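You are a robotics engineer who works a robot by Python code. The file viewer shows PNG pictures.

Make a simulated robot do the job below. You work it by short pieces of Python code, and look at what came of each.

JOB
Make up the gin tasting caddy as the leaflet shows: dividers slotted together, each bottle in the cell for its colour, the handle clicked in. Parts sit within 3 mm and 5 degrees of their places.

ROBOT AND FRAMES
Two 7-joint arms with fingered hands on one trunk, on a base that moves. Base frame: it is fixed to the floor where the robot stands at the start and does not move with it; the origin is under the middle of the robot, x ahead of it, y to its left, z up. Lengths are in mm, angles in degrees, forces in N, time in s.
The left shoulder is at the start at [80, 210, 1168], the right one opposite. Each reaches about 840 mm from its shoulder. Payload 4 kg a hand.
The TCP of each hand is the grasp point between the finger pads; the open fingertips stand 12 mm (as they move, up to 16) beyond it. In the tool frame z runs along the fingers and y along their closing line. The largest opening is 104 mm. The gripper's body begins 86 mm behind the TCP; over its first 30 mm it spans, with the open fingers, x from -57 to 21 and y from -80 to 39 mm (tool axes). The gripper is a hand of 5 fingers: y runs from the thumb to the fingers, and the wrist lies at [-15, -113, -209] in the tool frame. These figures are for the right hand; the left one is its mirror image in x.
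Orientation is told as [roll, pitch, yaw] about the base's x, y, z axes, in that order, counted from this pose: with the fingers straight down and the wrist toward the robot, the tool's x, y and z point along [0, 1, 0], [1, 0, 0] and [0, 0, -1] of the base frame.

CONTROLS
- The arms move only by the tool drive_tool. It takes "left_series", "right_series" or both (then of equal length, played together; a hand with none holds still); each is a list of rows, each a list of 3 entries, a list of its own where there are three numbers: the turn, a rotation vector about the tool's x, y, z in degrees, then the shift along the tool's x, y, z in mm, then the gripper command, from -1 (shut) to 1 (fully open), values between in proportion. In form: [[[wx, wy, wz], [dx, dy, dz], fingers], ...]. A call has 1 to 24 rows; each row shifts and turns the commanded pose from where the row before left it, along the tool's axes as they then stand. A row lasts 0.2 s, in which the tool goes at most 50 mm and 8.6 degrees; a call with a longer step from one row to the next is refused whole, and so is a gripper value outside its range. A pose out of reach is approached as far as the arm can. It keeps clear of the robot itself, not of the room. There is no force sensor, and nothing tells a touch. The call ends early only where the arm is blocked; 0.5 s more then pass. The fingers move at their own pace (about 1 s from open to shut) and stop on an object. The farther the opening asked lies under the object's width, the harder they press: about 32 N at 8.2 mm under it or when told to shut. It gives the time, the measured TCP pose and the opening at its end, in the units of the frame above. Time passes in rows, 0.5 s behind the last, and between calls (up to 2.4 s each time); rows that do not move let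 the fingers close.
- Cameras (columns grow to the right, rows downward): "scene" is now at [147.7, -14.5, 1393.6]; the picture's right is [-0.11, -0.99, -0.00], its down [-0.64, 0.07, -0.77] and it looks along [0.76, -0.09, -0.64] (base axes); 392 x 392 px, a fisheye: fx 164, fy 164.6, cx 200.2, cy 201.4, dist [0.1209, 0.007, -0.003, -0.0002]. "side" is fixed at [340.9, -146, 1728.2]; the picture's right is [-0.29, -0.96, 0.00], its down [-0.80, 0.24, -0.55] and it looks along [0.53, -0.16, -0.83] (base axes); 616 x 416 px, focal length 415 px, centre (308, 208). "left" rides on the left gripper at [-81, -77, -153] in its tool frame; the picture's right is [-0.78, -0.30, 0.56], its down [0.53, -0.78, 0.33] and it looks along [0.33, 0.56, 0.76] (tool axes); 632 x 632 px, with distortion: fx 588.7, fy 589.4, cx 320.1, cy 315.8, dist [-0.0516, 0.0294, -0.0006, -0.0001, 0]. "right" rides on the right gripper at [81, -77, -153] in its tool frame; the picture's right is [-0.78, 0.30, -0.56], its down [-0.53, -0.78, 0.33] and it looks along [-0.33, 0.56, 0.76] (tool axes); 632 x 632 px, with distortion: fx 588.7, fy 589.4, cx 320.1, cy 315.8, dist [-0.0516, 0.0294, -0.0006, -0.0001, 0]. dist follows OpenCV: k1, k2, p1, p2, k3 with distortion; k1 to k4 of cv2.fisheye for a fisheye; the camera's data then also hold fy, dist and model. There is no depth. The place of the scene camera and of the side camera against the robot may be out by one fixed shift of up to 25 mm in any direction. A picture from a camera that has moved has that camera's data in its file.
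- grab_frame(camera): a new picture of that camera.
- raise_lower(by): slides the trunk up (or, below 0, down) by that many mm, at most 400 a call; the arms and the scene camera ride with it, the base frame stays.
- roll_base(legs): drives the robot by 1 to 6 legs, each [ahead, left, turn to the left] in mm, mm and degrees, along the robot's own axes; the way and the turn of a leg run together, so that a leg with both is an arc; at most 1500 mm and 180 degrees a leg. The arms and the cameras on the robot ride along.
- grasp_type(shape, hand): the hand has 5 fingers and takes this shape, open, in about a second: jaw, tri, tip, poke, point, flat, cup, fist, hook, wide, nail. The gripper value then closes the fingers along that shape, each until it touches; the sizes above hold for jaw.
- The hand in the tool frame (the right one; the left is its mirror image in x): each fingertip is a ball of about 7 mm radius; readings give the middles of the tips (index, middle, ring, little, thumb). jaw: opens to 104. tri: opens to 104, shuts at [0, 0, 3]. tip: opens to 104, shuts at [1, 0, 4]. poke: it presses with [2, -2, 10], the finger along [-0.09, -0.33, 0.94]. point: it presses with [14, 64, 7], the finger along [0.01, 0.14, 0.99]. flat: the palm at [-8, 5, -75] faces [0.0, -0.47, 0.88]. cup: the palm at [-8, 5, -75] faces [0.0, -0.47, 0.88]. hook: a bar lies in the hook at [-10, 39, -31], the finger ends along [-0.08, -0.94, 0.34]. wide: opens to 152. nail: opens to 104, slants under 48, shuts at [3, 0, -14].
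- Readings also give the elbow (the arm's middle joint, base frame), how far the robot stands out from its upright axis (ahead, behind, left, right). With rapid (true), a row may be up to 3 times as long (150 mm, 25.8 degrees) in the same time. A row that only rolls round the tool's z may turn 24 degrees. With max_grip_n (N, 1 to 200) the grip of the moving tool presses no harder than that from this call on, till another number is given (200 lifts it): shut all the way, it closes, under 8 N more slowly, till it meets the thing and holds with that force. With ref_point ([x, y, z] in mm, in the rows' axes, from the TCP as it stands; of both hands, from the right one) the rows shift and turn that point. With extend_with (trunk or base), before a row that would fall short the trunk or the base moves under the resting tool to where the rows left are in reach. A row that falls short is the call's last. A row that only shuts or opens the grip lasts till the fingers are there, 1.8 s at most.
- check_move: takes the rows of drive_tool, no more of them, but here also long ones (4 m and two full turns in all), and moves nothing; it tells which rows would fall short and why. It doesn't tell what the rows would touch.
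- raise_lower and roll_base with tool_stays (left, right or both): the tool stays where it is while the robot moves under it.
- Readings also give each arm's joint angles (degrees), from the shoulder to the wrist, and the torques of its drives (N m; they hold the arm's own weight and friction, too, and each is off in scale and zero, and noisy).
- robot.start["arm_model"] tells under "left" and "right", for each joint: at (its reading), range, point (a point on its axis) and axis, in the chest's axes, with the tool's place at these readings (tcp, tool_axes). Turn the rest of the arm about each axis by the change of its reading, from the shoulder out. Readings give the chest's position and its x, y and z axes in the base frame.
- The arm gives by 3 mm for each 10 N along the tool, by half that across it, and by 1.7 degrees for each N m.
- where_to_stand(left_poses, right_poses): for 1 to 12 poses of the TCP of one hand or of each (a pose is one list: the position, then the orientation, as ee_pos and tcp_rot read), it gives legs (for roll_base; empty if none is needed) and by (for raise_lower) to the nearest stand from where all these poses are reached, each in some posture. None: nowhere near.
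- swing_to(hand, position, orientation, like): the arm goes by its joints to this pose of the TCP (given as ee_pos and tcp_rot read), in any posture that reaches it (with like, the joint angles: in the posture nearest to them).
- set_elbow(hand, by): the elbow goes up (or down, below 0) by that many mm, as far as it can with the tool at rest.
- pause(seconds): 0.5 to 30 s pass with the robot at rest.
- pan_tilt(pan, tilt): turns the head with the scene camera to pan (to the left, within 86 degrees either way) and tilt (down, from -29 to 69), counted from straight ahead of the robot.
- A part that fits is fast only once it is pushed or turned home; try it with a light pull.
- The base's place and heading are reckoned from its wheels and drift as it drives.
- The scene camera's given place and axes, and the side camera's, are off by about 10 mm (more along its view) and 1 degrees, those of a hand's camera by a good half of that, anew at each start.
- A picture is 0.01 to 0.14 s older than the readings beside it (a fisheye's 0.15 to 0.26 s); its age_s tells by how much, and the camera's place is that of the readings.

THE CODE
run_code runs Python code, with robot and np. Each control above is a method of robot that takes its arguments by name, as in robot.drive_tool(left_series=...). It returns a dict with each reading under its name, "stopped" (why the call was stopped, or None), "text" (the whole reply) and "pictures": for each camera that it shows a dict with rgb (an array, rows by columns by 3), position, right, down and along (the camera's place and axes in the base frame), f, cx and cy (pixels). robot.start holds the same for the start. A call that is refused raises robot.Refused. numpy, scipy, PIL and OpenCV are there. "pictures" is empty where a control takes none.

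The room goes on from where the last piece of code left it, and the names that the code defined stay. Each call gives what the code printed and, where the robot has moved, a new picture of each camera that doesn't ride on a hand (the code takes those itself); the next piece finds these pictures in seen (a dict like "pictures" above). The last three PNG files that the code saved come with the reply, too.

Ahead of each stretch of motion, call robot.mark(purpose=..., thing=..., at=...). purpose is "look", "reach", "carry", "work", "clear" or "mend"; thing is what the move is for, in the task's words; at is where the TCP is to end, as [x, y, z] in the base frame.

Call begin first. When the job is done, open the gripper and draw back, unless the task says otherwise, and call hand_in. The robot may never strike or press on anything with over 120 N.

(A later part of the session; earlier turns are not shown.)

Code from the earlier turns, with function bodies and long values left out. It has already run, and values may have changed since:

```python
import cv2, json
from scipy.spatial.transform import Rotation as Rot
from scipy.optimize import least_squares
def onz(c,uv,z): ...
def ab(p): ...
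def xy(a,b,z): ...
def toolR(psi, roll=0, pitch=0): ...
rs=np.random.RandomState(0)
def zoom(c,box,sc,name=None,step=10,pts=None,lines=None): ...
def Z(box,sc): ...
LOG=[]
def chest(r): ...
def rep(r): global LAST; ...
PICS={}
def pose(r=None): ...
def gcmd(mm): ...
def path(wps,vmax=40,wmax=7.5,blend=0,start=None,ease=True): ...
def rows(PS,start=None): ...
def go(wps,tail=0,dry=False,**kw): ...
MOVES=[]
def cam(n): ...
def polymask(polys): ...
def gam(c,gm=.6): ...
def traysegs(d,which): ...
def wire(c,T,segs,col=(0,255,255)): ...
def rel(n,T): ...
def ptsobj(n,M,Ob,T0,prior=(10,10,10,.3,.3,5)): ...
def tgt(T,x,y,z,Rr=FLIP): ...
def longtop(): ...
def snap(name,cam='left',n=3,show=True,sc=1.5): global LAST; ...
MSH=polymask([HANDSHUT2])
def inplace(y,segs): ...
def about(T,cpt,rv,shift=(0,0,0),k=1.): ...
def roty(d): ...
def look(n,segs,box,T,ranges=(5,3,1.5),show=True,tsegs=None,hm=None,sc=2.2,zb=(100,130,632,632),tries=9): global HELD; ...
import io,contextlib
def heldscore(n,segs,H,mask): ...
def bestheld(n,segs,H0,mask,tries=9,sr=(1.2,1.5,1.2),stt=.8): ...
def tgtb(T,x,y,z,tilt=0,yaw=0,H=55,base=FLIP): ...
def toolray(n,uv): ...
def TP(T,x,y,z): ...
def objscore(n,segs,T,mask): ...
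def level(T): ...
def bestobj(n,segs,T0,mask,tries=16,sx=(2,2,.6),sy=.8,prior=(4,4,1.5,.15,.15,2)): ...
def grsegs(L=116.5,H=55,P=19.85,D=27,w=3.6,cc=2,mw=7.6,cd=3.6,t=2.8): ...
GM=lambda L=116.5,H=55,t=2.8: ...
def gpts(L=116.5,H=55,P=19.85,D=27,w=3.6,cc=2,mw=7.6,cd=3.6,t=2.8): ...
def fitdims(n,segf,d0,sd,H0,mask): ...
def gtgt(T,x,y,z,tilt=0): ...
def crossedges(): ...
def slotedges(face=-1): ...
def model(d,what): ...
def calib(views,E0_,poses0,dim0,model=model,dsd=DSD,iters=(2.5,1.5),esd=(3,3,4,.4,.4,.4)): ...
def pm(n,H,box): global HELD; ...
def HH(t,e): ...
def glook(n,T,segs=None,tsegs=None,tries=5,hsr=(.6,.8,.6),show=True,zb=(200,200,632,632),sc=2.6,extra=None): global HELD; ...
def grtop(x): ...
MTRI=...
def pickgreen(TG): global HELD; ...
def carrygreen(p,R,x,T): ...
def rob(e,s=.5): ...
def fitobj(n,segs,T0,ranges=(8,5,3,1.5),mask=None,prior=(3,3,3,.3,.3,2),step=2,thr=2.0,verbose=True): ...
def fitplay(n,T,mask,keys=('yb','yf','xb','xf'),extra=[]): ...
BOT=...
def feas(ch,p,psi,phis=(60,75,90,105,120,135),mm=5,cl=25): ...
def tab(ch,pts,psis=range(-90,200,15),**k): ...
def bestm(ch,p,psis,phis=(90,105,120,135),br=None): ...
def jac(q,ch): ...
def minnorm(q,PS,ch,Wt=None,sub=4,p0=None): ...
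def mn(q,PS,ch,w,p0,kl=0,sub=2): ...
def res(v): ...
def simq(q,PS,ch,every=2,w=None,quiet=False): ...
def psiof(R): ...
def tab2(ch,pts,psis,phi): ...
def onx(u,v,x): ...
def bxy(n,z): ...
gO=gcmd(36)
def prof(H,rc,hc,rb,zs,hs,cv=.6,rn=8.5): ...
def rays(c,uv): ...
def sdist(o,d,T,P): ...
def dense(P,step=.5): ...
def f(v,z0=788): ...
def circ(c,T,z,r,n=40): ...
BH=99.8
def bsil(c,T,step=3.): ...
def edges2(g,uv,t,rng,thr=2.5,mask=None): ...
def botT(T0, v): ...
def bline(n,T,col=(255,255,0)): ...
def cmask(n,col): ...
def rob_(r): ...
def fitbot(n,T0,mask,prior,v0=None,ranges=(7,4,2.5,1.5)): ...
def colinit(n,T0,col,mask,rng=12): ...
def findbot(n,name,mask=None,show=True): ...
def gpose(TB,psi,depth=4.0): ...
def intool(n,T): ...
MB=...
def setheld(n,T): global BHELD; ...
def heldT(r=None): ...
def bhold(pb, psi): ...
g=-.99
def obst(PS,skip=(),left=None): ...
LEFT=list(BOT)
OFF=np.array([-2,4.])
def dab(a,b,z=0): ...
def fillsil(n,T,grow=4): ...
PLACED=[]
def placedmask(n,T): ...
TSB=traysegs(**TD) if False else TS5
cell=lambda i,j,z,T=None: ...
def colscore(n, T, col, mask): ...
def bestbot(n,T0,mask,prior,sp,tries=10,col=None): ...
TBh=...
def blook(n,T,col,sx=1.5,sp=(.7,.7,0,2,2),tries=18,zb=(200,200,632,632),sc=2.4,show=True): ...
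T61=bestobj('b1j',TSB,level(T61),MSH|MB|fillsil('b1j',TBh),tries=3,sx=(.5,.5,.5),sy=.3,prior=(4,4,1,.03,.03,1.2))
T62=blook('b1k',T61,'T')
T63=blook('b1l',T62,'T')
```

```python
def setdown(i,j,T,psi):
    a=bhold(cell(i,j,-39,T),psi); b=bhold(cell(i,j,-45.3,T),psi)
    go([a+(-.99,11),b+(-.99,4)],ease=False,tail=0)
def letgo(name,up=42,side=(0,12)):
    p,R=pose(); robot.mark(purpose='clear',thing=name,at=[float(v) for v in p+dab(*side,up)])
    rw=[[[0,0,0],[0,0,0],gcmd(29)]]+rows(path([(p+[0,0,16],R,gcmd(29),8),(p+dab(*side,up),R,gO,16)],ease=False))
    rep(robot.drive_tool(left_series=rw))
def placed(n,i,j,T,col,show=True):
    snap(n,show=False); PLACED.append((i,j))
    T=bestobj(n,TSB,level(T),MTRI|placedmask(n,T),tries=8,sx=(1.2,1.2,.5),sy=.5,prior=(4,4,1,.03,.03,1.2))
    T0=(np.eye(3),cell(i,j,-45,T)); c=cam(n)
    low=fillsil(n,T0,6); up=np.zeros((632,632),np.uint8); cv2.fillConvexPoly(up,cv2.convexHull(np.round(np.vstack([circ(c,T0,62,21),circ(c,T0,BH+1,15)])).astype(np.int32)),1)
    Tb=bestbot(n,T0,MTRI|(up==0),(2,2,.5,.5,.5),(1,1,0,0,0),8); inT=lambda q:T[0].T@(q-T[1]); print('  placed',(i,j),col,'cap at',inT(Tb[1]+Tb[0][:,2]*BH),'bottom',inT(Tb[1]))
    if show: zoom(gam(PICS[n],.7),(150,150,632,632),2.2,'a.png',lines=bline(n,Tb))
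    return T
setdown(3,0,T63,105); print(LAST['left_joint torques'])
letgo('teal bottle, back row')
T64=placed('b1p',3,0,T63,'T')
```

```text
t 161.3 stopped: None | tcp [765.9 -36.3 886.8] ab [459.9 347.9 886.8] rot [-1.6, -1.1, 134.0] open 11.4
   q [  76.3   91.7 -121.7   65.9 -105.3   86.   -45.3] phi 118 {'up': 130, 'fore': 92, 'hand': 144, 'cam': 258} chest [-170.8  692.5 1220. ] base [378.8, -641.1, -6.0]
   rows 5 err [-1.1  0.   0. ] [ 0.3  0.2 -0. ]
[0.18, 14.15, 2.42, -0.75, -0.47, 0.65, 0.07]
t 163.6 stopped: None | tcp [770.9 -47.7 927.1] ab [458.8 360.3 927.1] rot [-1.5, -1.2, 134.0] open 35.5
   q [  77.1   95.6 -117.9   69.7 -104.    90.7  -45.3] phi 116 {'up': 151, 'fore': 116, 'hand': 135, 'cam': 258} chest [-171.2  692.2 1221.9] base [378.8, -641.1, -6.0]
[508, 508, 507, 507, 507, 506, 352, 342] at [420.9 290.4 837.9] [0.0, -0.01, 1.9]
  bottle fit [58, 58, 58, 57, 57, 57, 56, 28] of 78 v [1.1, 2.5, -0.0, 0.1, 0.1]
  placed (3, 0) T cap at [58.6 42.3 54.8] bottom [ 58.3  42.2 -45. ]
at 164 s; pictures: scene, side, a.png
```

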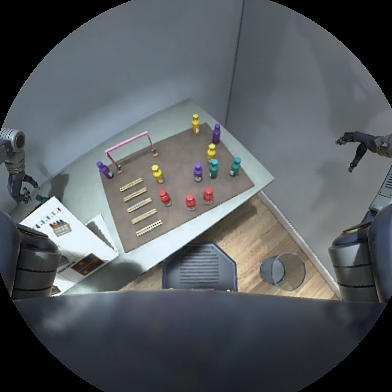

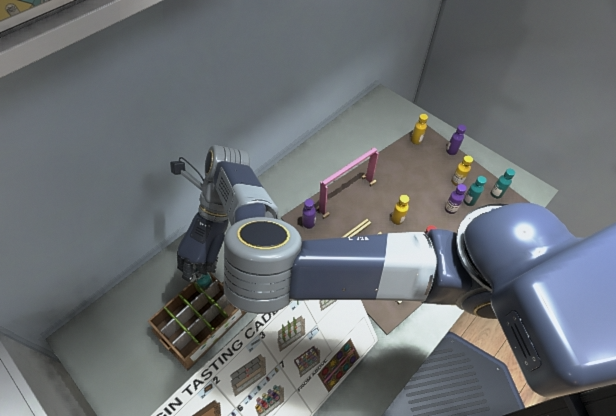

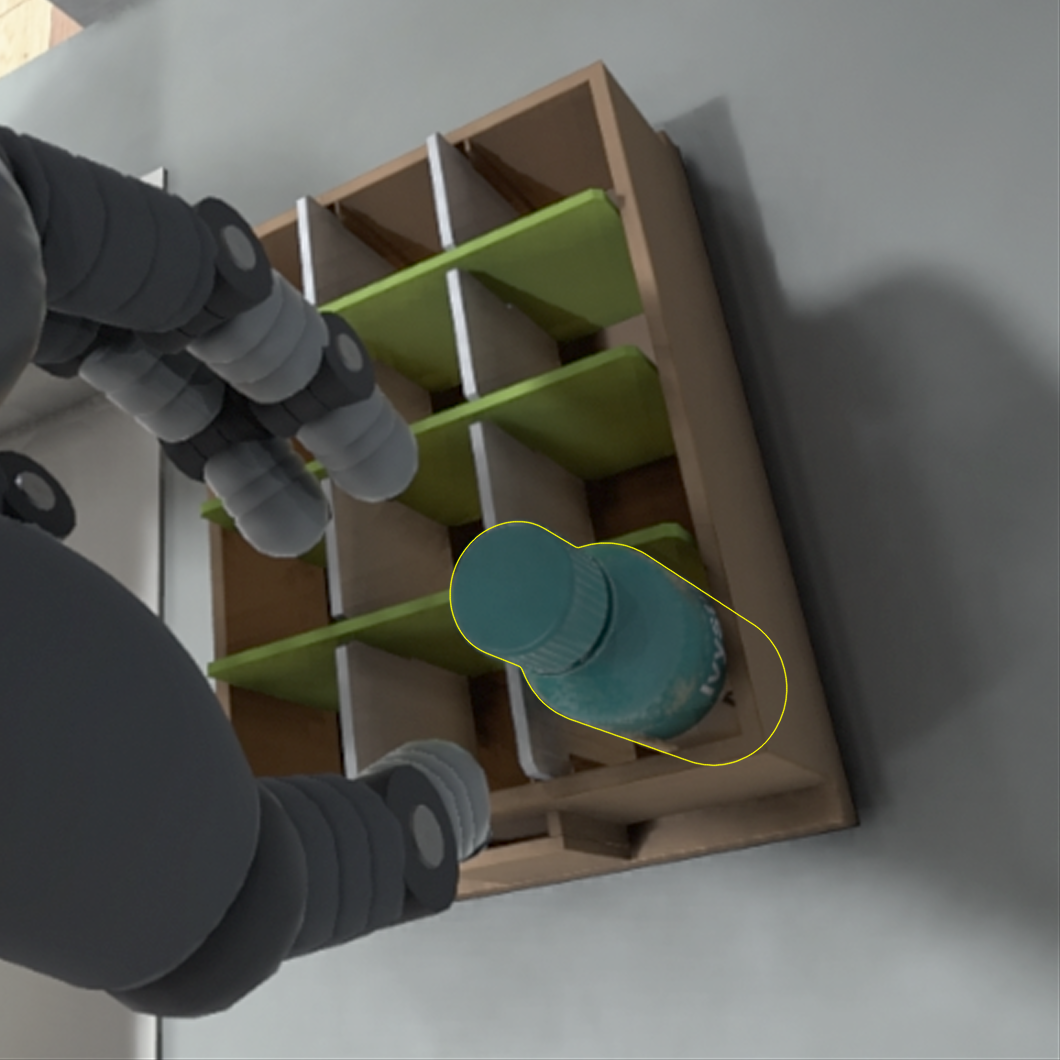

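```python
def chk(W,held=False,skip=(),**kw):
    PS=path(W,**{k:v for k,v in kw.items() if k!='tail'}); n=len(PS)+kw.get('tail',0)
    q1,w=simq(LAST['left_joint angles'],PS,chest(LAST),quiet=True); ob=obst(PS,skip) if held else {}
    txt=robot.check_move(left_series=rows(PS))['text'].split('\n')[0] if n<=24 else 'TOO LONG'
    print(n,'rows;',txt,w,ob)
    return n<=24 and 'every row is in reach' in txt and min(w['up'],w['fore'],w['hand'],w['cam'])>35 and w['m']>0 and w['j4']>25 and (not ob or min(ob.values())>=12)
robot.mark(purpose='reach',thing='purple bottle for the back row',at=[float(v) for v in bxy('P1',884)])
W=[(xy(445,520,945),toolR(60),gO),(bxy('P1',937),toolR(30),gO,30)]
kw=dict(blend=.6,vmax=45,wmax=8.2,tail=1)
if chk(W,**kw):
    go(W,**kw); snap('b2',show=False); TB=findbot('b2','P1',show=False)
    zoom(gam(PICS['b2'],.7),(0,0,632,632),1.7,'a.png',lines=bline('b2',TB))
```

```text
12 rows; every row is in reach {'m': 24, 'up': 153, 'fore': 98, 'hand': 88, 'cam': 198, 'dq': 6, 'j4': 73} {}
t 166.8 stopped: None | tcp [ 876.2 -317.2  936.9] ab [420.2 647.  936.9] rot [0.0, -0.3, 59.0] open 35.5
   q [  61.1   99.  -113.8  105.9 -123.5   79.8  -61.1] phi 112 {'up': 155, 'fore': 100, 'hand': 102, 'cam': 214} chest [-169.4  693.2 1220.1] base [378.8, -641.1, -6.0]
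   rows 12 err [ 0.2  0.1 -0.1] [ 0.3 -0.1 -0. ]
   camera reading differs by [ 1.6 -0.1 -0.8]
  bottle fit [67, 67, 67, 67, 67, 67] of 110 v [-0.6, 1.3, -0.5, 0.1, -0.0]
P1 at [420.3 645.4 787. ] off [-1.7  2.4]
at 167 s; pictures: scene, side, a.png
```

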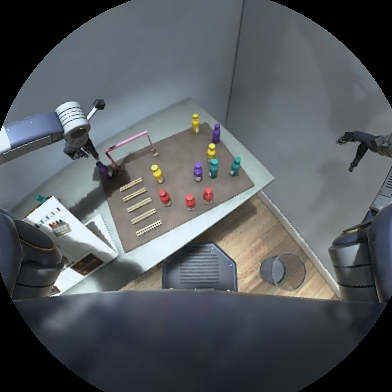

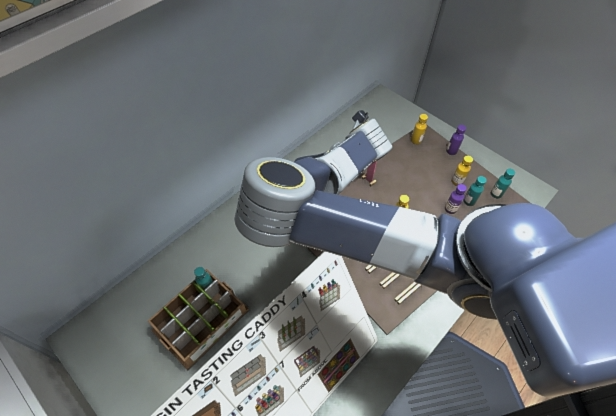

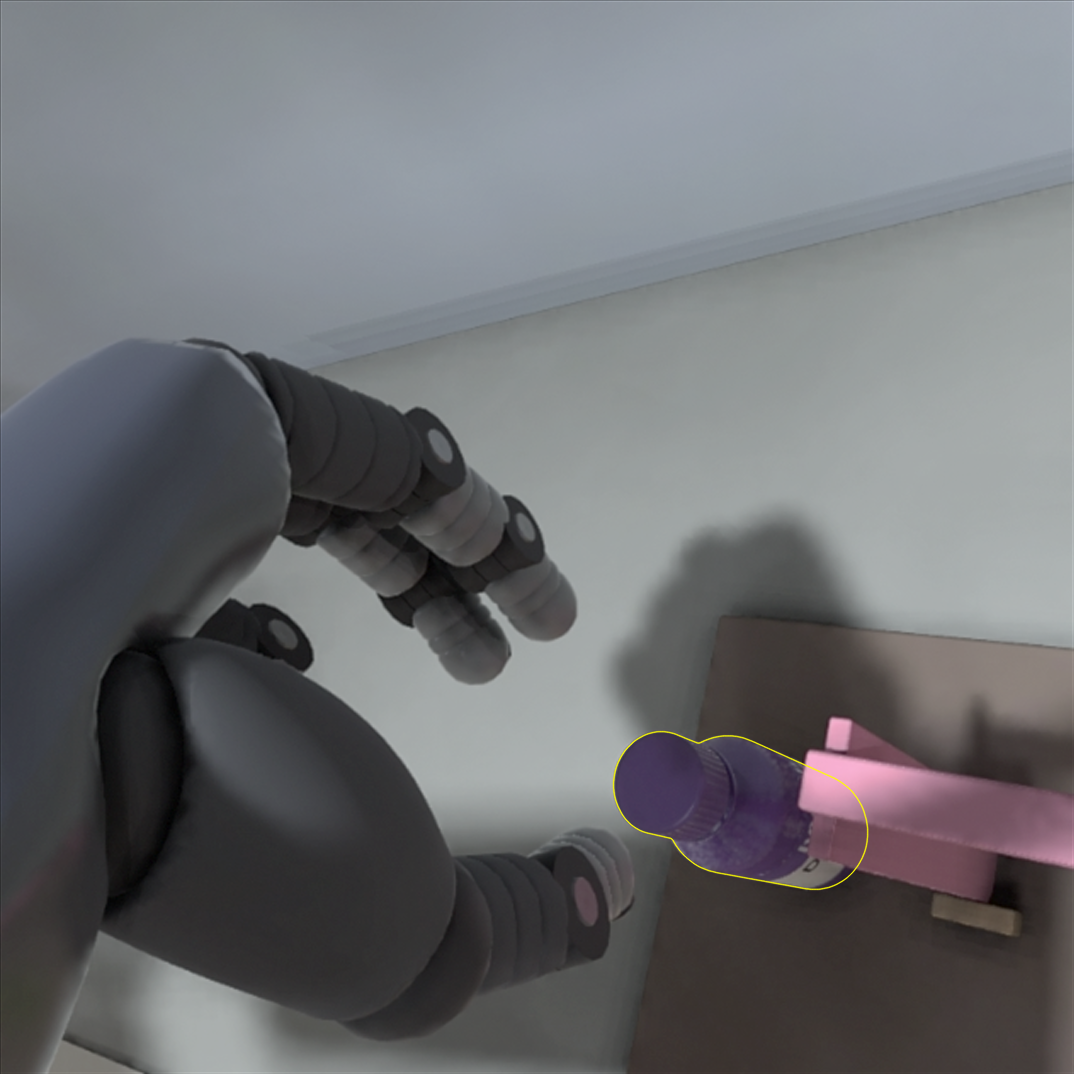

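```python
def gpose(TB,psi,depth=4.0):
    Rg=toolR(psi); return TB[1]+[0,0,BH]-Rg@np.array([-.6,-.8,-depth]),Rg
G,Rg=gpose(TB,30); c=cam('b2'); zz=Z((0,0),1.7)
for nm,uv,z_ in (('bar',(807,752),925),('bar',(800,808),925),('bar far',(1070,795),925),('bar far',(1070,865),925),('leg',(830,717),915),('leg',(812,862),915),('leg bottom',(990,898),789)):
    P=onz(c,zz(*uv),z_); print(nm,ab(P),'tool at grasp',Rg.T@(P-G))
zoom(gam(PICS['b2'],.7),(440,390,632,570),5,'a.png')
```

```text
bar [421.9 694.5 925. ] tool at grasp [-43.9 -23.9 -42.2]
bar [412.8 693.8 925. ] tool at grasp [-38.8 -31.5 -42.2]
bar far [417.3 733.7 925. ] tool at grasp [-75.7 -47.5 -42.2]
bar far [407.7 733.5 925. ] tool at grasp [-70.7 -55.7 -42.2]
leg [429.7 694.5 915. ] tool at grasp [-47.9 -17.2 -32.2]
leg [405.  692.6 915. ] tool at grasp [-33.9 -37.6 -32.2]
leg bottom [406.6 695.7 789. ] tool at grasp [-37.3 -37.8  93.8]
at 167 s; pictures: a.png
```

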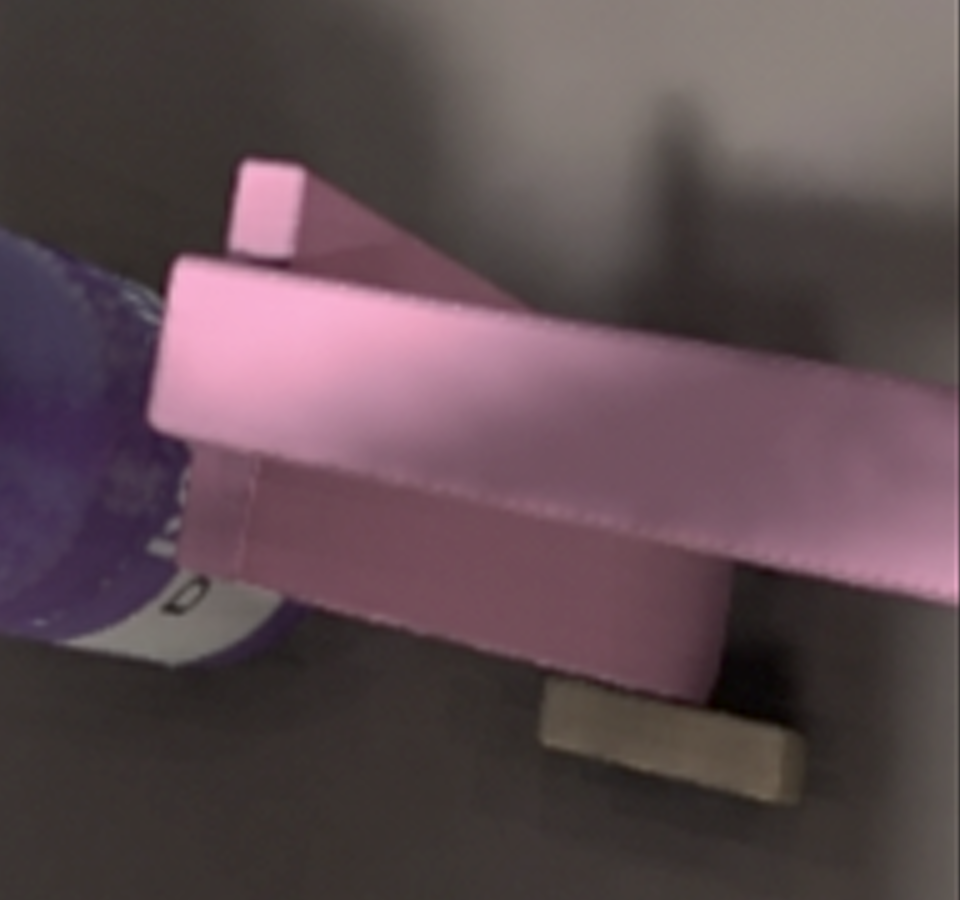

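```python
GB=gcmd(14)
def pickbot(n,TB,psi,col,mg=25):
    G,Rg=gpose(TB,psi)
    go([(G+[0,0,20],Rg,gO,17),(G,Rg,gcmd(32),11)],ease=False,tail=0)
    r=robot.drive_tool(left_series=[[[0,0,0],[0,0,0],GB]],max_grip_n=mg); rep(r); print('  tips',[LAST['left_fingertips'][i] for i in (0,1,4)])
    snap(n,show=False); T=bestbot(n,TB,MB,(2.5,2.5,.7,2,2),(1.2,1.2,0,.8,.8),10,col); setheld(n,T); print('  in tool',*intool(n,T))
    zoom(gam(PICS[n],.6),(200,280,520,560),3,'a.png',lines=bline(n,T))
pickbot('b2c',TB,30,'P')
```

```text
t 168.0 stopped: None | tcp [ 872.1 -315.2  883.9] ab [417.6 643.3 883.9] rot [-0.3, 0.1, 59.1] open 33.1
   q [  59.6   92.5 -120.4  102.8 -130.5   76.3  -57. ] phi 112 {'up': 128, 'fore': 61, 'hand': 94, 'cam': 208} chest [-169.2  693.2 1220.1] base [378.8, -641.1, -6.0]
   rows 4 err [-3.2 -0.5  1.1] [-0.2 -0.2  0.1]
t 169.3 stopped: None | tcp [ 871.9 -315.2  884.1] ab [417.4 643.2 884.1] rot [-0.3, 0.1, 59.1] open 20.4
   q [  59.7   92.5 -120.4  102.9 -130.5   76.3  -57. ] phi 112 {'up': 128, 'fore': 61, 'hand': 93, 'cam': 208} chest [-169.3  693.1 1220.1] base [378.8, -641.1, -6.0]
  tips [[-8.7, 15.1, 3.3], [9.8, 14.2, 2.2], [-0.2, -13.5, 2.1]]
   camera reading differs by [ 1.9 -0.3 -1. ]
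  bottle fit [59, 58, 58, 51, 47, 42, 17, 16] of 138 v [0.1, 2.1, 0.7, -2.0, 0.9]
  in tool [-1.5  2.9 -3.8] [-1.5 -0.3 95.9]
at 169 s; pictures: scene, side, a.png
```

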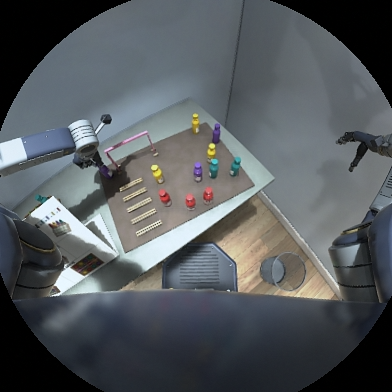

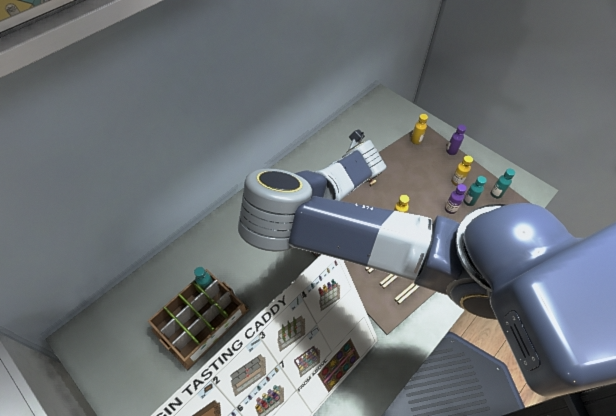

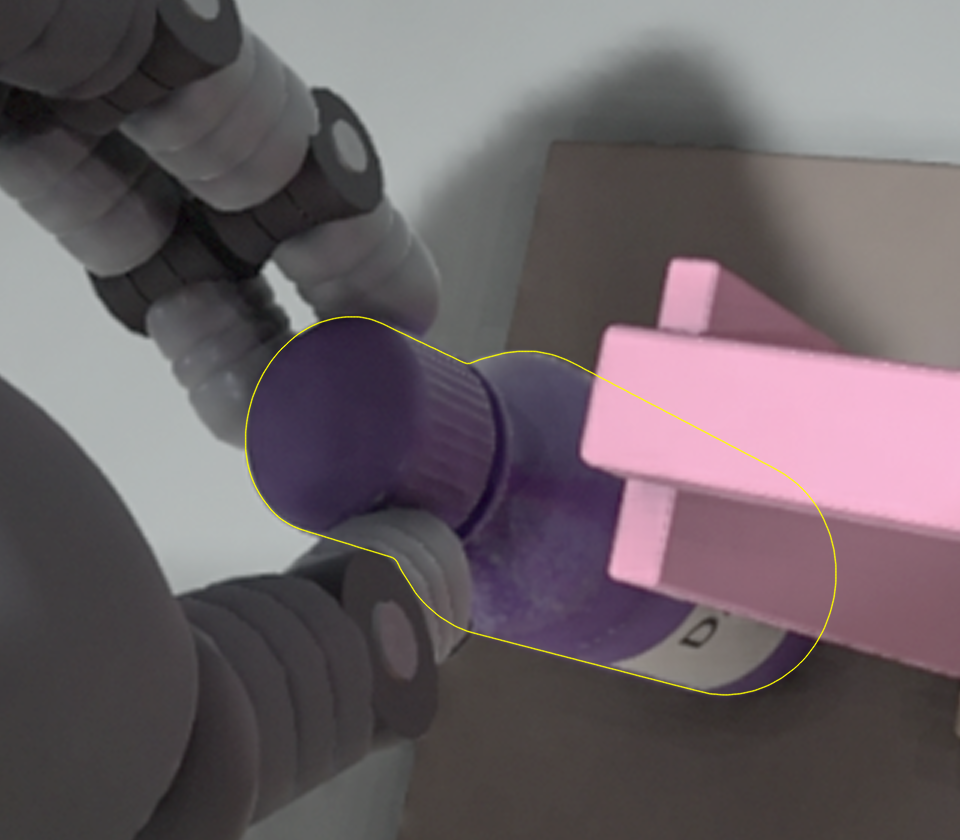

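```python
zz=Z((200,280),3.4)
MB=polymask([[zz(*q) for q in [(-680,400),(0,400),(120,470),(215,660),(330,635),(370,575),(460,560),(535,600),(592,700),(588,800),(535,900),(330,1200),(-680,1200)]]])
def setdown(i,j,T,psi):
    a=bhold(cell(i,j,-39,T),psi); b=bhold(cell(i,j,-45.8,T),psi)
    go([a+(GB,11),b+(GB,4)],ease=False,tail=0)
def trayend(i,j,T,psi,psi0=None):
    if i==3: return [bhold(cell(3,j,36,T)+dab(0,55),psi-4)+(GB,),bhold(cell(3,j,18,T),psi)+(GB,25)]
    return [bhold(cell(3,j,73,T)+dab(0,42),psi-(10+(3-i)*3))+(GB,),bhold(cell(i,j,72,T)+dab(-1,2),psi-2)+(GB,),bhold(cell(i,j,19,T)+dab(-.5,-1),psi)+(GB,22)]
def carry(name,mid,i,j,T,psi,thing,vmax=45,lift=14):
    p,R=pose(); W=[(p+[0,0,22],R,GB,lift)]+[bhold(xy(a,b,z),s)+(GB,) for a,b,z,s in mid]+trayend(i,j,T,psi)
    kw=dict(blend=.5,vmax=vmax,wmax=8.3,tail=1)
    if not chk(W,True,(name,),**kw): return False
    robot.mark(purpose='carry',thing=thing,at=[float(v) for v in bhold(cell(i,j,-45,T),psi)[0]])
    go(W,**kw); LEFT.remove(name); return True
if carry('P1',[(432,590,865,52)],2,0,T64,125,'purple bottle, back row'):
    T65=blook('b2h',T64,'P')
```

```text
18 rows; every row is in reach {'m': 12, 'up': 131, 'fore': 67, 'hand': 96, 'cam': 209, 'dq': 7, 'j4': 50} {'handle': 9, 'Y3': 199, 'R1': 262}
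at 169 s; pictures: scene, side
```

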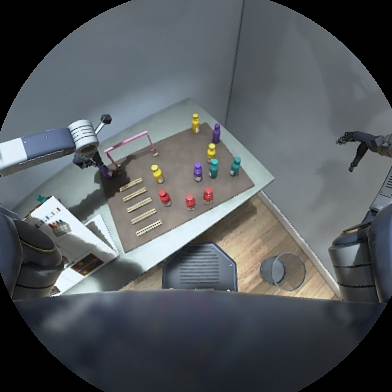

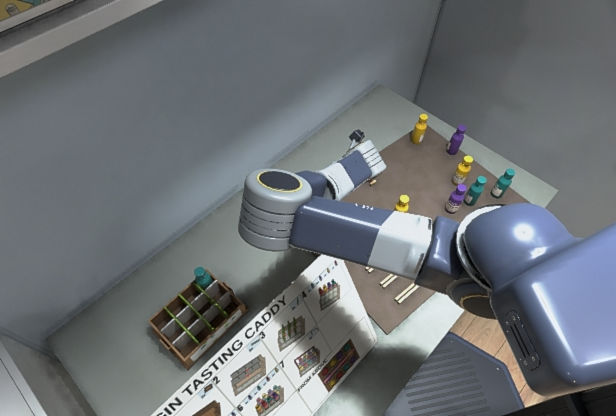

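```python
def obst(PS,skip=(),left=None):
    left=LEFT if left is None else left; out={}
    P=np.array([ab(p+R@BHELD[1]) for p,R,g in PS]); P=np.array([P[i]*(1-u)+P[i+1]*u for i in range(len(P)-1) for u in (0,.33,.67)])
    def gap(h,v): return np.where((h>0)&(v>0),np.hypot(h,v),np.maximum(h,v)).min()
    for n in left:
        if n in skip: continue
        out[n]=gap(np.hypot(*(P[:,:2]-(np.array(BOT[n])+OFF)).T)-34,P[:,2]-888)
    A,B=np.array([417,694.]),np.array([395,872.]); u=np.clip((P[:,:2]-A)@(B-A)/((B-A)@(B-A)),0,1); out['handle']=gap(np.linalg.norm(P[:,:2]-A-u[:,None]*(B-A),axis=1)-17-13,P[:,2]-927)
    return {k:round(float(v)) for k,v in sorted(out.items(),key=lambda x:x[1])[:3]}
if carry('P1',[(432,590,865,50)],2,0,T64,125,'purple bottle, back row'):
    T65=blook('b2h',T64,'P')
```

```text
18 rows; every row is in reach {'m': 12, 'up': 131, 'fore': 67, 'hand': 95, 'cam': 209, 'dq': 7, 'j4': 50} {'handle': 18, 'Y3': 199, 'R1': 262}
t 173.8 stopped: None | tcp [753.4  -0.3 952.4] ab [466.4 310.3 952.4] rot [0.1, -2.0, 153.7] open 17.0
   q [  73.1   94.6 -116.7   48.5  -97.   100.1  -47.5] phi 116 {'up': 138, 'fore': 129, 'hand': 153, 'cam': 288} chest [-168.9  692.3 1217.1] base [378.8, -641.1, -6.0]
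   rows 18 err [ 3.9  3.1 -0.4] [-0.   0.2 -0.3]
  bottle fit [96, 96, 96, 96, 96, 96, 95, 95] of 126 v [-0.3, 1.2, -0.1, -0.6, 1.9]
[435, 435, 435, 435, 435, 434, 433, 433] at [421.6 289.9 837.5] [0.0, -0.0, 2.0]
  bottom [18.3 42.5 19.3] cap [ 19.3  46.2 119. ] in tool [-2.6  1.6 -3.7] [-0.1  0.8 96.1]
  tips [[-8.3, 15.6, 4.1], [8.7, 12.8, 2.1], [-0.2, -15.0, 2.8]]
at 174 s; pictures: scene, side, a.png
```

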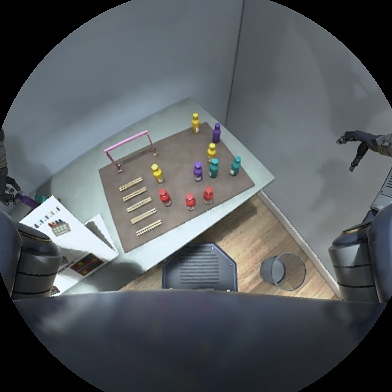

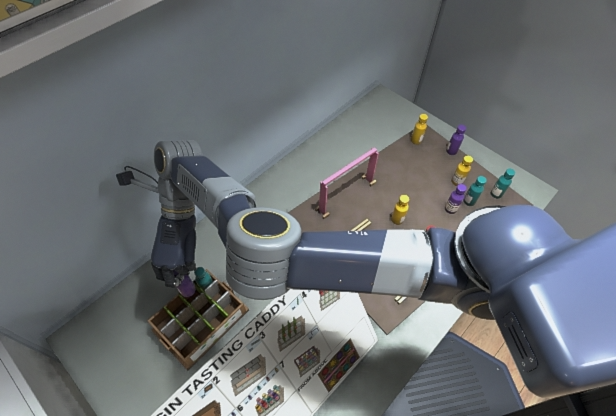

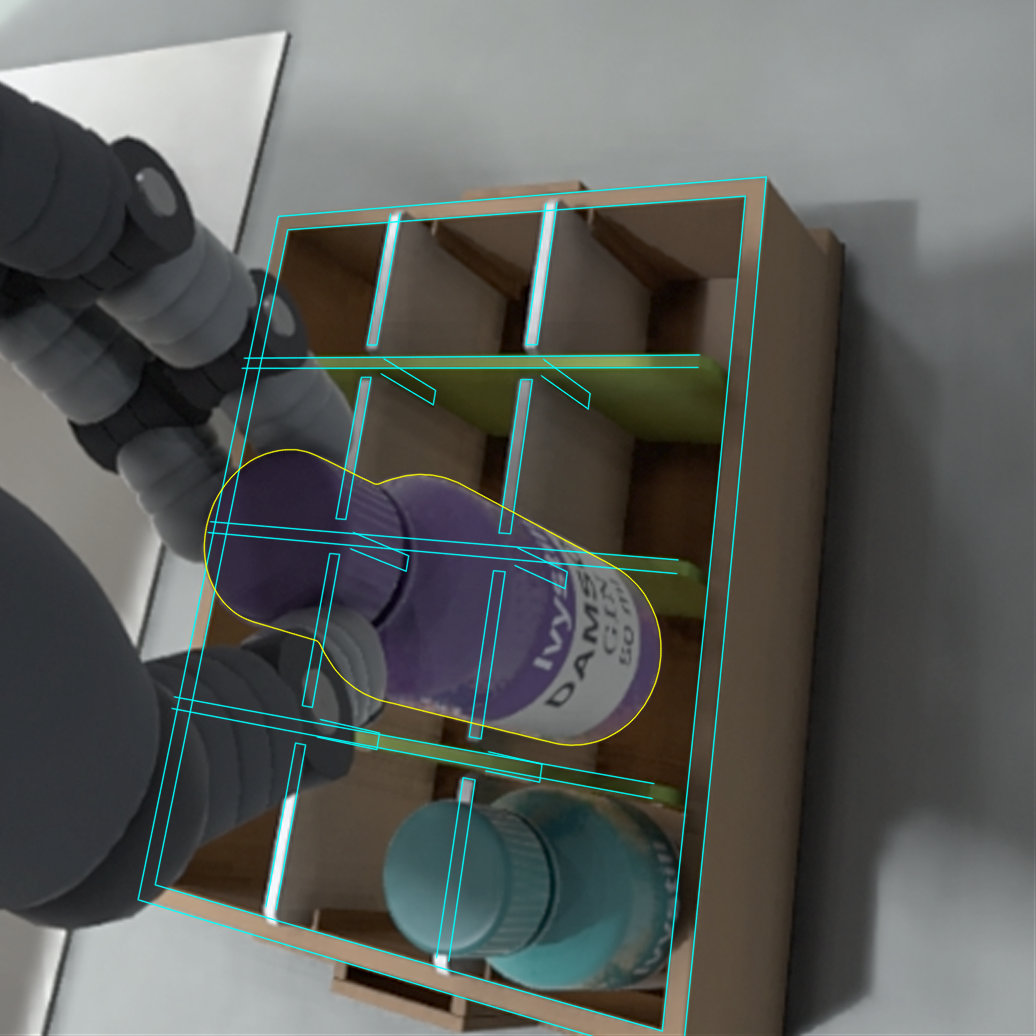

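```python
k0=[i for i,m in enumerate(MOVES) if m[3]['clock']>146][0]
SEQ=[]
for q0,p0,PS,L in MOVES[k0:]:
    SEQ.append((p0[0],p0[1],PS[-1][0],PS[-1][1],pose(L),L['clock']))
    if abs(L['clock']-161.3)<.06:
        p_,R_=pose(L); L2=[l for l in LOG if abs(l['clock']-163.6)<.06][0]; SEQ.append((p_,R_,p_+dab(0,12,42),R_,pose(L2),163.6))
def chain(v):
    p=SEQ[0][0]+v[:3]; R=Rot.from_rotvec(np.radians(v[3:])).as_matrix()@SEQ[0][1]; out=[]
    for pa,Ra,pb,Rb,(pm,Rm),t in SEQ:
        p=p+R@(Ra.T@(pb-pa)); R=R@Ra.T@Rb; out.append((p,R,np.r_[pm-p,np.degrees(Rot.from_matrix(Rm@R.T).as_rotvec())]))
    return out
s_=least_squares(lambda v:np.concatenate([o[2]*[1,1,1,6,6,6] for o in chain(v)]),np.zeros(6)); print(np.round(s_.x,2).tolist())
for o,S in zip(chain(s_.x),SEQ): print(S[5],np.round(ab(o[0])),np.round(o[2],2).tolist())
```

```text
[0.49, -0.02, -0.11, -0.02, 0.11, 0.01]
149.6 [411. 952. 932.] [-0.1, -1.38, 0.99, 0.09, -0.03, -0.01]
150.8 [409. 955. 883.] [-1.3, -0.99, 0.03, 0.14, 0.11, -0.0]
156.8 [461. 345. 954.] [-2.67, -0.23, 1.01, 0.06, -0.06, 0.17]
157.9 [463. 351. 944.] [-0.1, 1.3, 0.04, 0.12, -0.04, 0.12]
158.5 [460. 349. 945.] [0.54, -0.45, -0.05, -0.16, -0.22, 0.13]
159.9 [459. 348. 923.] [1.8, 0.2, 0.81, -0.29, 0.01, 0.19]
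161.3 [459. 348. 886.] [0.87, 0.18, 0.76, 0.05, 0.15, 0.07]
163.6 [459. 360. 928.] [0.18, -0.76, -0.97, 0.05, 0.29, 0.07]
166.8 [420. 647. 938.] [0.68, 0.04, -0.93, 0.23, 0.02, 0.08]
168.0 [419. 644. 884.] [-1.73, -0.28, -0.22, -0.04, -0.23, 0.17]
173.8 [464. 312. 954.] [1.83, 2.37, -1.46, -0.08, 0.03, -0.14]
at 174 s; pictures: none, as the robot has not moved
```

```python
CMD=chain(s_.x)[-1][:2]; ELOG=[]
def send(PS,tail=0,pre=(),**dk):
    global CMD
    rw=[[[0,0,0],[0,0,0],float(g)] for g in pre]+(rows(PS,CMD) if PS else [])
    rw+=[[[0,0,0],[0,0,0],rw[-1][2]]]*tail; assert len(rw)<=24,len(rw)
    r=robot.drive_tool(left_series=rw,**dk); rep(r)
    if PS: CMD=PS[-1][:2]
    p,R=pose(); e=p-CMD[0]; er=Rot.from_matrix(R@CMD[1].T).as_rotvec(); ELOG.append((r['clock'],ab(p),ab(p)-ab(CMD[0])))
    print('   rows',len(rw),'meas-cmd ab',ab(p)-ab(CMD[0]),np.round(np.degrees(er),2).tolist())
    if r['stopped'] or np.abs(e).max()>12: print('   !!! commanded pose may have been reset')
    return r
def plan2(wps,lam=1,**kw):
    off=(1-lam)*(CMD[0]-pose()[0])
    return path([(np.array(w[0])+off,)+tuple(w[1:]) for w in wps],start=CMD,**kw)
def go(wps,tail=0,lam=1,pre=(),**kw):
    dk={k:kw.pop(k) for k in ('max_grip_n',) if k in kw}
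    return send(plan2(wps,lam,**kw),tail,pre,**dk)
def chk(W,held=False,skip=(),**kw):
    PS=plan2(W,**{k:v for k,v in kw.items() if k not in ('tail','pre')}); n=len(PS)+kw.get('tail',0)+len(kw.get('pre',()))
    q1,w=simq(LAST['left_joint angles'],PS,chest(LAST),quiet=True); ob=obst(PS,skip) if held else {}
    txt=robot.check_move(left_series=rows(PS,CMD))['text'].split('\n')[0] if n<=24 else 'TOO LONG'
    print(n,'rows;',txt,w,ob)
    return n<=24 and 'every row is in reach' in txt and min(w['up'],w['fore'],w['hand'],w['cam'])>35 and w['m']>0 and w['j4']>25 and (not ob or min(ob.values())>=12)
go([bhold(cell(2,0,13,T65),125)+(GB,3)],lam=.5,tail=0,ease=False)
T66=blook('b2i',T65,'P')
```

```text
t 174.9 stopped: None | tcp [749.9  -3.6 946.2] ab [461.8 311.5 946.2] rot [-1.6, -0.3, 153.8] open 17.1
   q [  75.9   94.9 -116.1   53.2  -97.2   97.9  -44.2] phi 116 {'up': 141, 'fore': 126, 'hand': 145, 'cam': 277} chest [-168.9  692.3 1217.1] base [378.8, -641.1, -6.0]
   rows 3 meas-cmd ab [ 2.3 -0.3 -0.9] [0.1, -0.19, -0.21]
  bottle fit [90, 90, 90, 89, 62, 59, 58, 53] of 127 v [-0.8, 0.7, 0.4, 0.4, -0.1]
[443, 443, 443, 442, 442, 442, 442, 442] at [421.4 289.9 838. ] [0.0, -0.0, 1.96]
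  bottom [19.5 41.3 12.6] cap [ 19.9  40.6 112.4] in tool [-2.3  1.4 -4.1] [-0.6  0.8 95.7]
  tips [[-8.3, 15.6, 4.1], [8.7, 12.8, 2.1], [-0.2, -15.0, 2.8]]
at 175 s; pictures: scene, side, a.png
```

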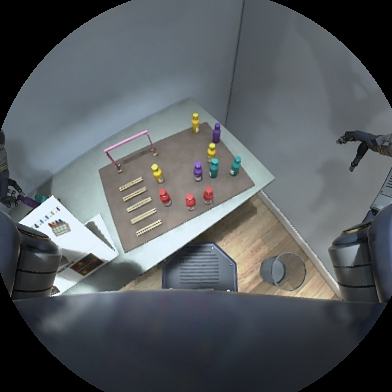

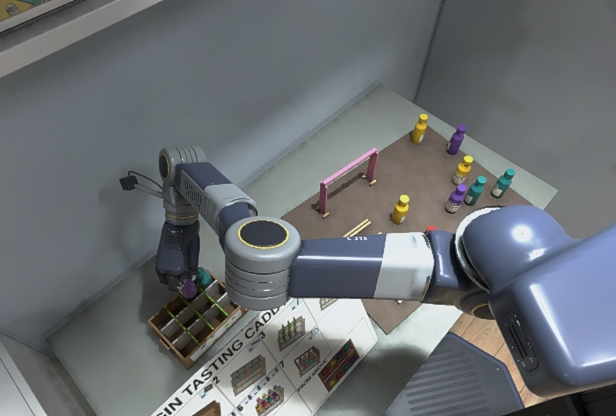

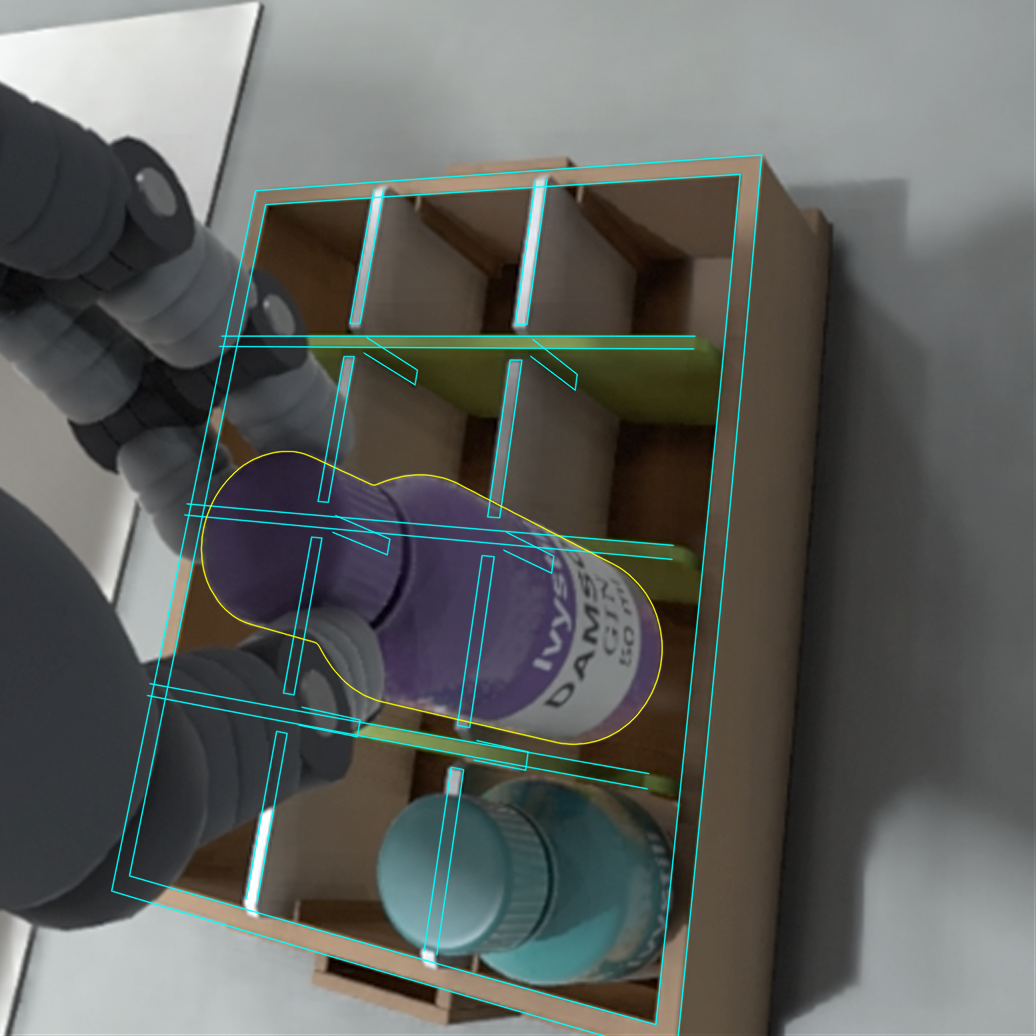

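```python
def insert(i,j,T,psi,lam=.15,z0=None,zend=-45.8):
    z0=(T[0].T@(heldT()[1]-T[1]))[2]
    W=[bhold(cell(i,j,min(z0-1,12.5),T),psi)+(GB,3),bhold(cell(i,j,-4,T),psi)+(GB,6),bhold(cell(i,j,-39,T),psi)+(GB,12),bhold(cell(i,j,zend,T),psi)+(GB,5)]
    go(W,lam=lam,ease=False,tail=0)
def inlook(n,T,col):
    snap(n,show=False); Th=heldT(); c=cam(n)
    up=np.zeros((632,632),np.uint8); cv2.fillConvexPoly(up,cv2.convexHull(np.round(np.vstack([circ(c,Th,58,22),circ(c,Th,BH+1,16)])).astype(np.int32)),1)
    T=bestobj(n,TSB,level(T),MSH|MB|fillsil(n,Th,6)|placedmask(n,T),tries=8,sx=(1.2,1.2,.5),sy=.5,prior=(4,4,1,.03,.03,1.2))
    Tb=bestbot(n,Th,MB|(up==0),(1.5,1.5,1.5,1.5,1.5),(.5,.5,.5,.5,.5),8); inT=lambda q:T[0].T@(q-T[1])
    print('  expected bottom',inT(Th[1]),'seen',inT(Tb[1]),'cap',inT(Tb[1]+Tb[0][:,2]*BH),'in tool',*intool(n,Tb)); print('  tips',[LAST['left_fingertips'][i] for i in (0,1,4)],LAST['left_joint torques'])
    zoom(gam(PICS[n],.7),(200,200,632,632),2.4,'a.png',lines=bline(n,Tb)); return T
insert(2,0,T66,125); T67=inlook('b2d',T66,'P')
```

```text
t 176.8 stopped: None | tcp [747.5  -5.  890.1] ab [459.  311.6 890.1] rot [-1.0, -0.1, 153.8] open 17.1
   q [  74.1   88.4 -118.6   49.3  -99.1   93.3  -43.1] phi 116 {'up': 107, 'fore': 91, 'hand': 157, 'cam': 273} chest [-168.9  692.3 1217.1] base [378.8, -641.1, -6.0]
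   rows 8 meas-cmd ab [-0.3 -0.2  1.5] [-0.11, -0.17, -0.2]
   camera reading differs by [ 0.4  1.5 -1.8]
[340, 340, 340, 340, 340, 340, 215, 107] at [421.  289.3 838.2] [0.0, -0.01, 1.96]
  bottle fit [48, 48, 48, 48, 47, 46, 44, 44] of 77 v [-1.5, -0.2, -2.2, -0.4, 0.3]
  expected bottom [ 21.   39.1 -44.7] seen [ 20.6  36.9 -46.9] cap [20.  37.6 52.9] in tool [-1.5  2.6 -1.9] [ 1.1  2.3 97.8]
  tips [[-8.3, 15.6, 4.1], [8.7, 12.8, 2.1], [-0.2, -15.0, 2.8]] [-0.05, 15.63, 2.0, -1.18, -0.77, 0.61, 0.11]
at 177 s; pictures: scene, side, a.png
```

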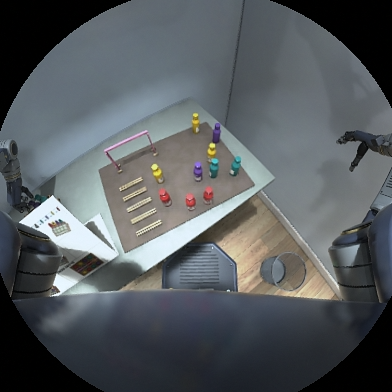

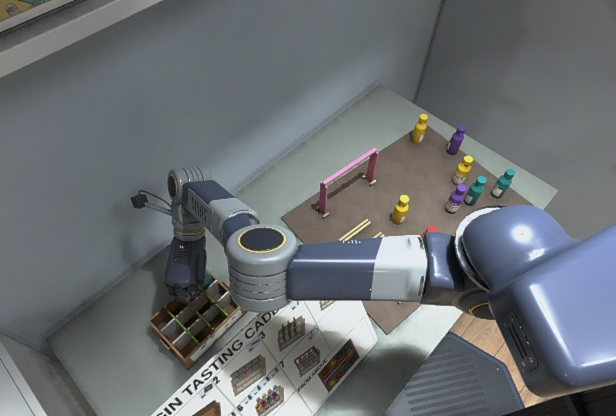

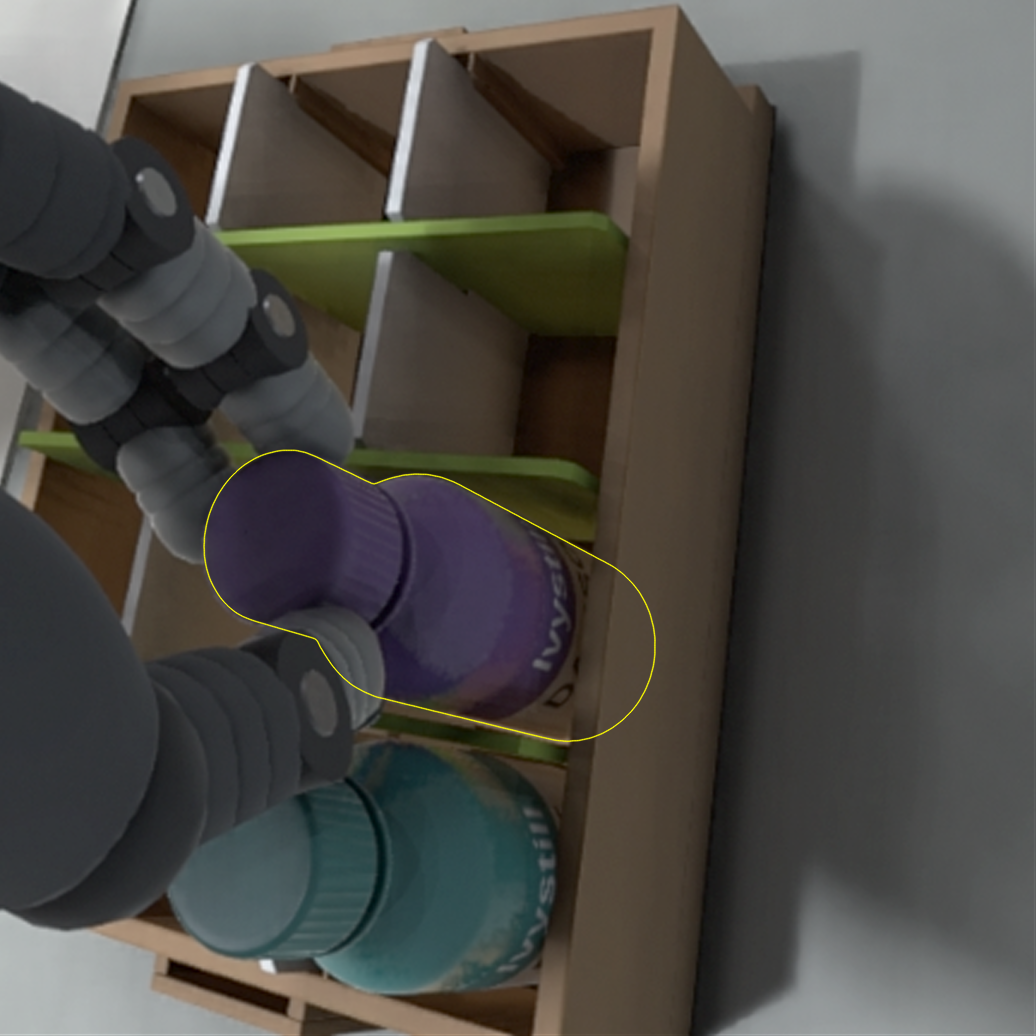

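```python
def letgo(name,down=1.2,up=44,side=(0,14)):
    p,R=CMD; robot.mark(purpose='clear',thing=name,at=[float(v) for v in p+dab(*side,up)])
    p1=p-[0,0,down]
    PS=[(p1,R,GB),(p1,R,gcmd(20)),(p1,R,gcmd(28))]+path([(p+[0,0,17],R,gcmd(28),9),(p+dab(*side,up),R,gO,17)],start=(p1,R),ease=False)
    send(PS)
def placed(n,i,j,T,col,show=True):
    snap(n,show=False)
    if (i,j) not in PLACED: PLACED.append((i,j))
    T=bestobj(n,TSB,level(T),MTRI|placedmask(n,T),tries=8,sx=(1.2,1.2,.5),sy=.5,prior=(4,4,1,.03,.03,1.2)); L=[]
    for (k,l) in PLACED:
        T0=(np.eye(3),cell(k,l,-45,T)); c=cam(n)
        up=np.zeros((632,632),np.uint8); cv2.fillConvexPoly(up,cv2.convexHull(np.round(circ(c,T0,BH-1,16)).astype(np.int32)),1)
        uv=circ(c,T0,BH-1,11); vis=((uv>4)&(uv<627)).all(1)&~MTRI[np.clip(uv[:,1],0,631).astype(int),np.clip(uv[:,0],0,631).astype(int)]
        if vis.mean()<.7: continue
        cv2.fillConvexPoly(up,cv2.convexHull(np.round(np.vstack([circ(c,T0,66,20),circ(c,T0,BH+1,15)])).astype(np.int32)),1)
        with contextlib.redirect_stdout(io.StringIO()): Tb=bestbot(n,T0,MTRI|(up==0),(2,2,.3,.3,.3),(1.2,1.2,0,0,0),8)
        d=T[0].T@(Tb[1]+Tb[0][:,2]*85-T0[1]); print('  cell',(k,l),'off',d[:2]); SEENB.setdefault((k,l),[]).append((n,d[:2])); L+=bline(n,Tb)
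    if show: zoom(gam(PICS[n],.7),(150,150,632,632),2.2,'a.png',lines=L)
    return T
SEENB={}
letgo('purple bottle, back row'); T68=placed('b2p',2,0,T67,'P')
```

```text
t 179.2 stopped: None | tcp [753.9 -17.6 933.9] ab [458.5 325.7 933.9] rot [-1.0, -0.1, 153.8] open 36.0
   q [  74.8   93.7 -116.6   54.   -96.7   97.8  -42. ] phi 116 {'up': 134, 'fore': 119, 'hand': 145, 'cam': 274} chest [-169.1  692.3 1217.1] base [378.8, -641.1, -6.0]
   rows 7 meas-cmd ab [-0.8 -0.1  1.3] [-0.11, -0.17, -0.2]
[464, 464, 464, 464, 464, 462, 314, 313] at [420.6 288.9 838. ] [0.0, -0.0, 1.92]
  cell (2, 0) off [ 1.5 -1.4]
at 179 s; pictures: scene, side, a.png
```

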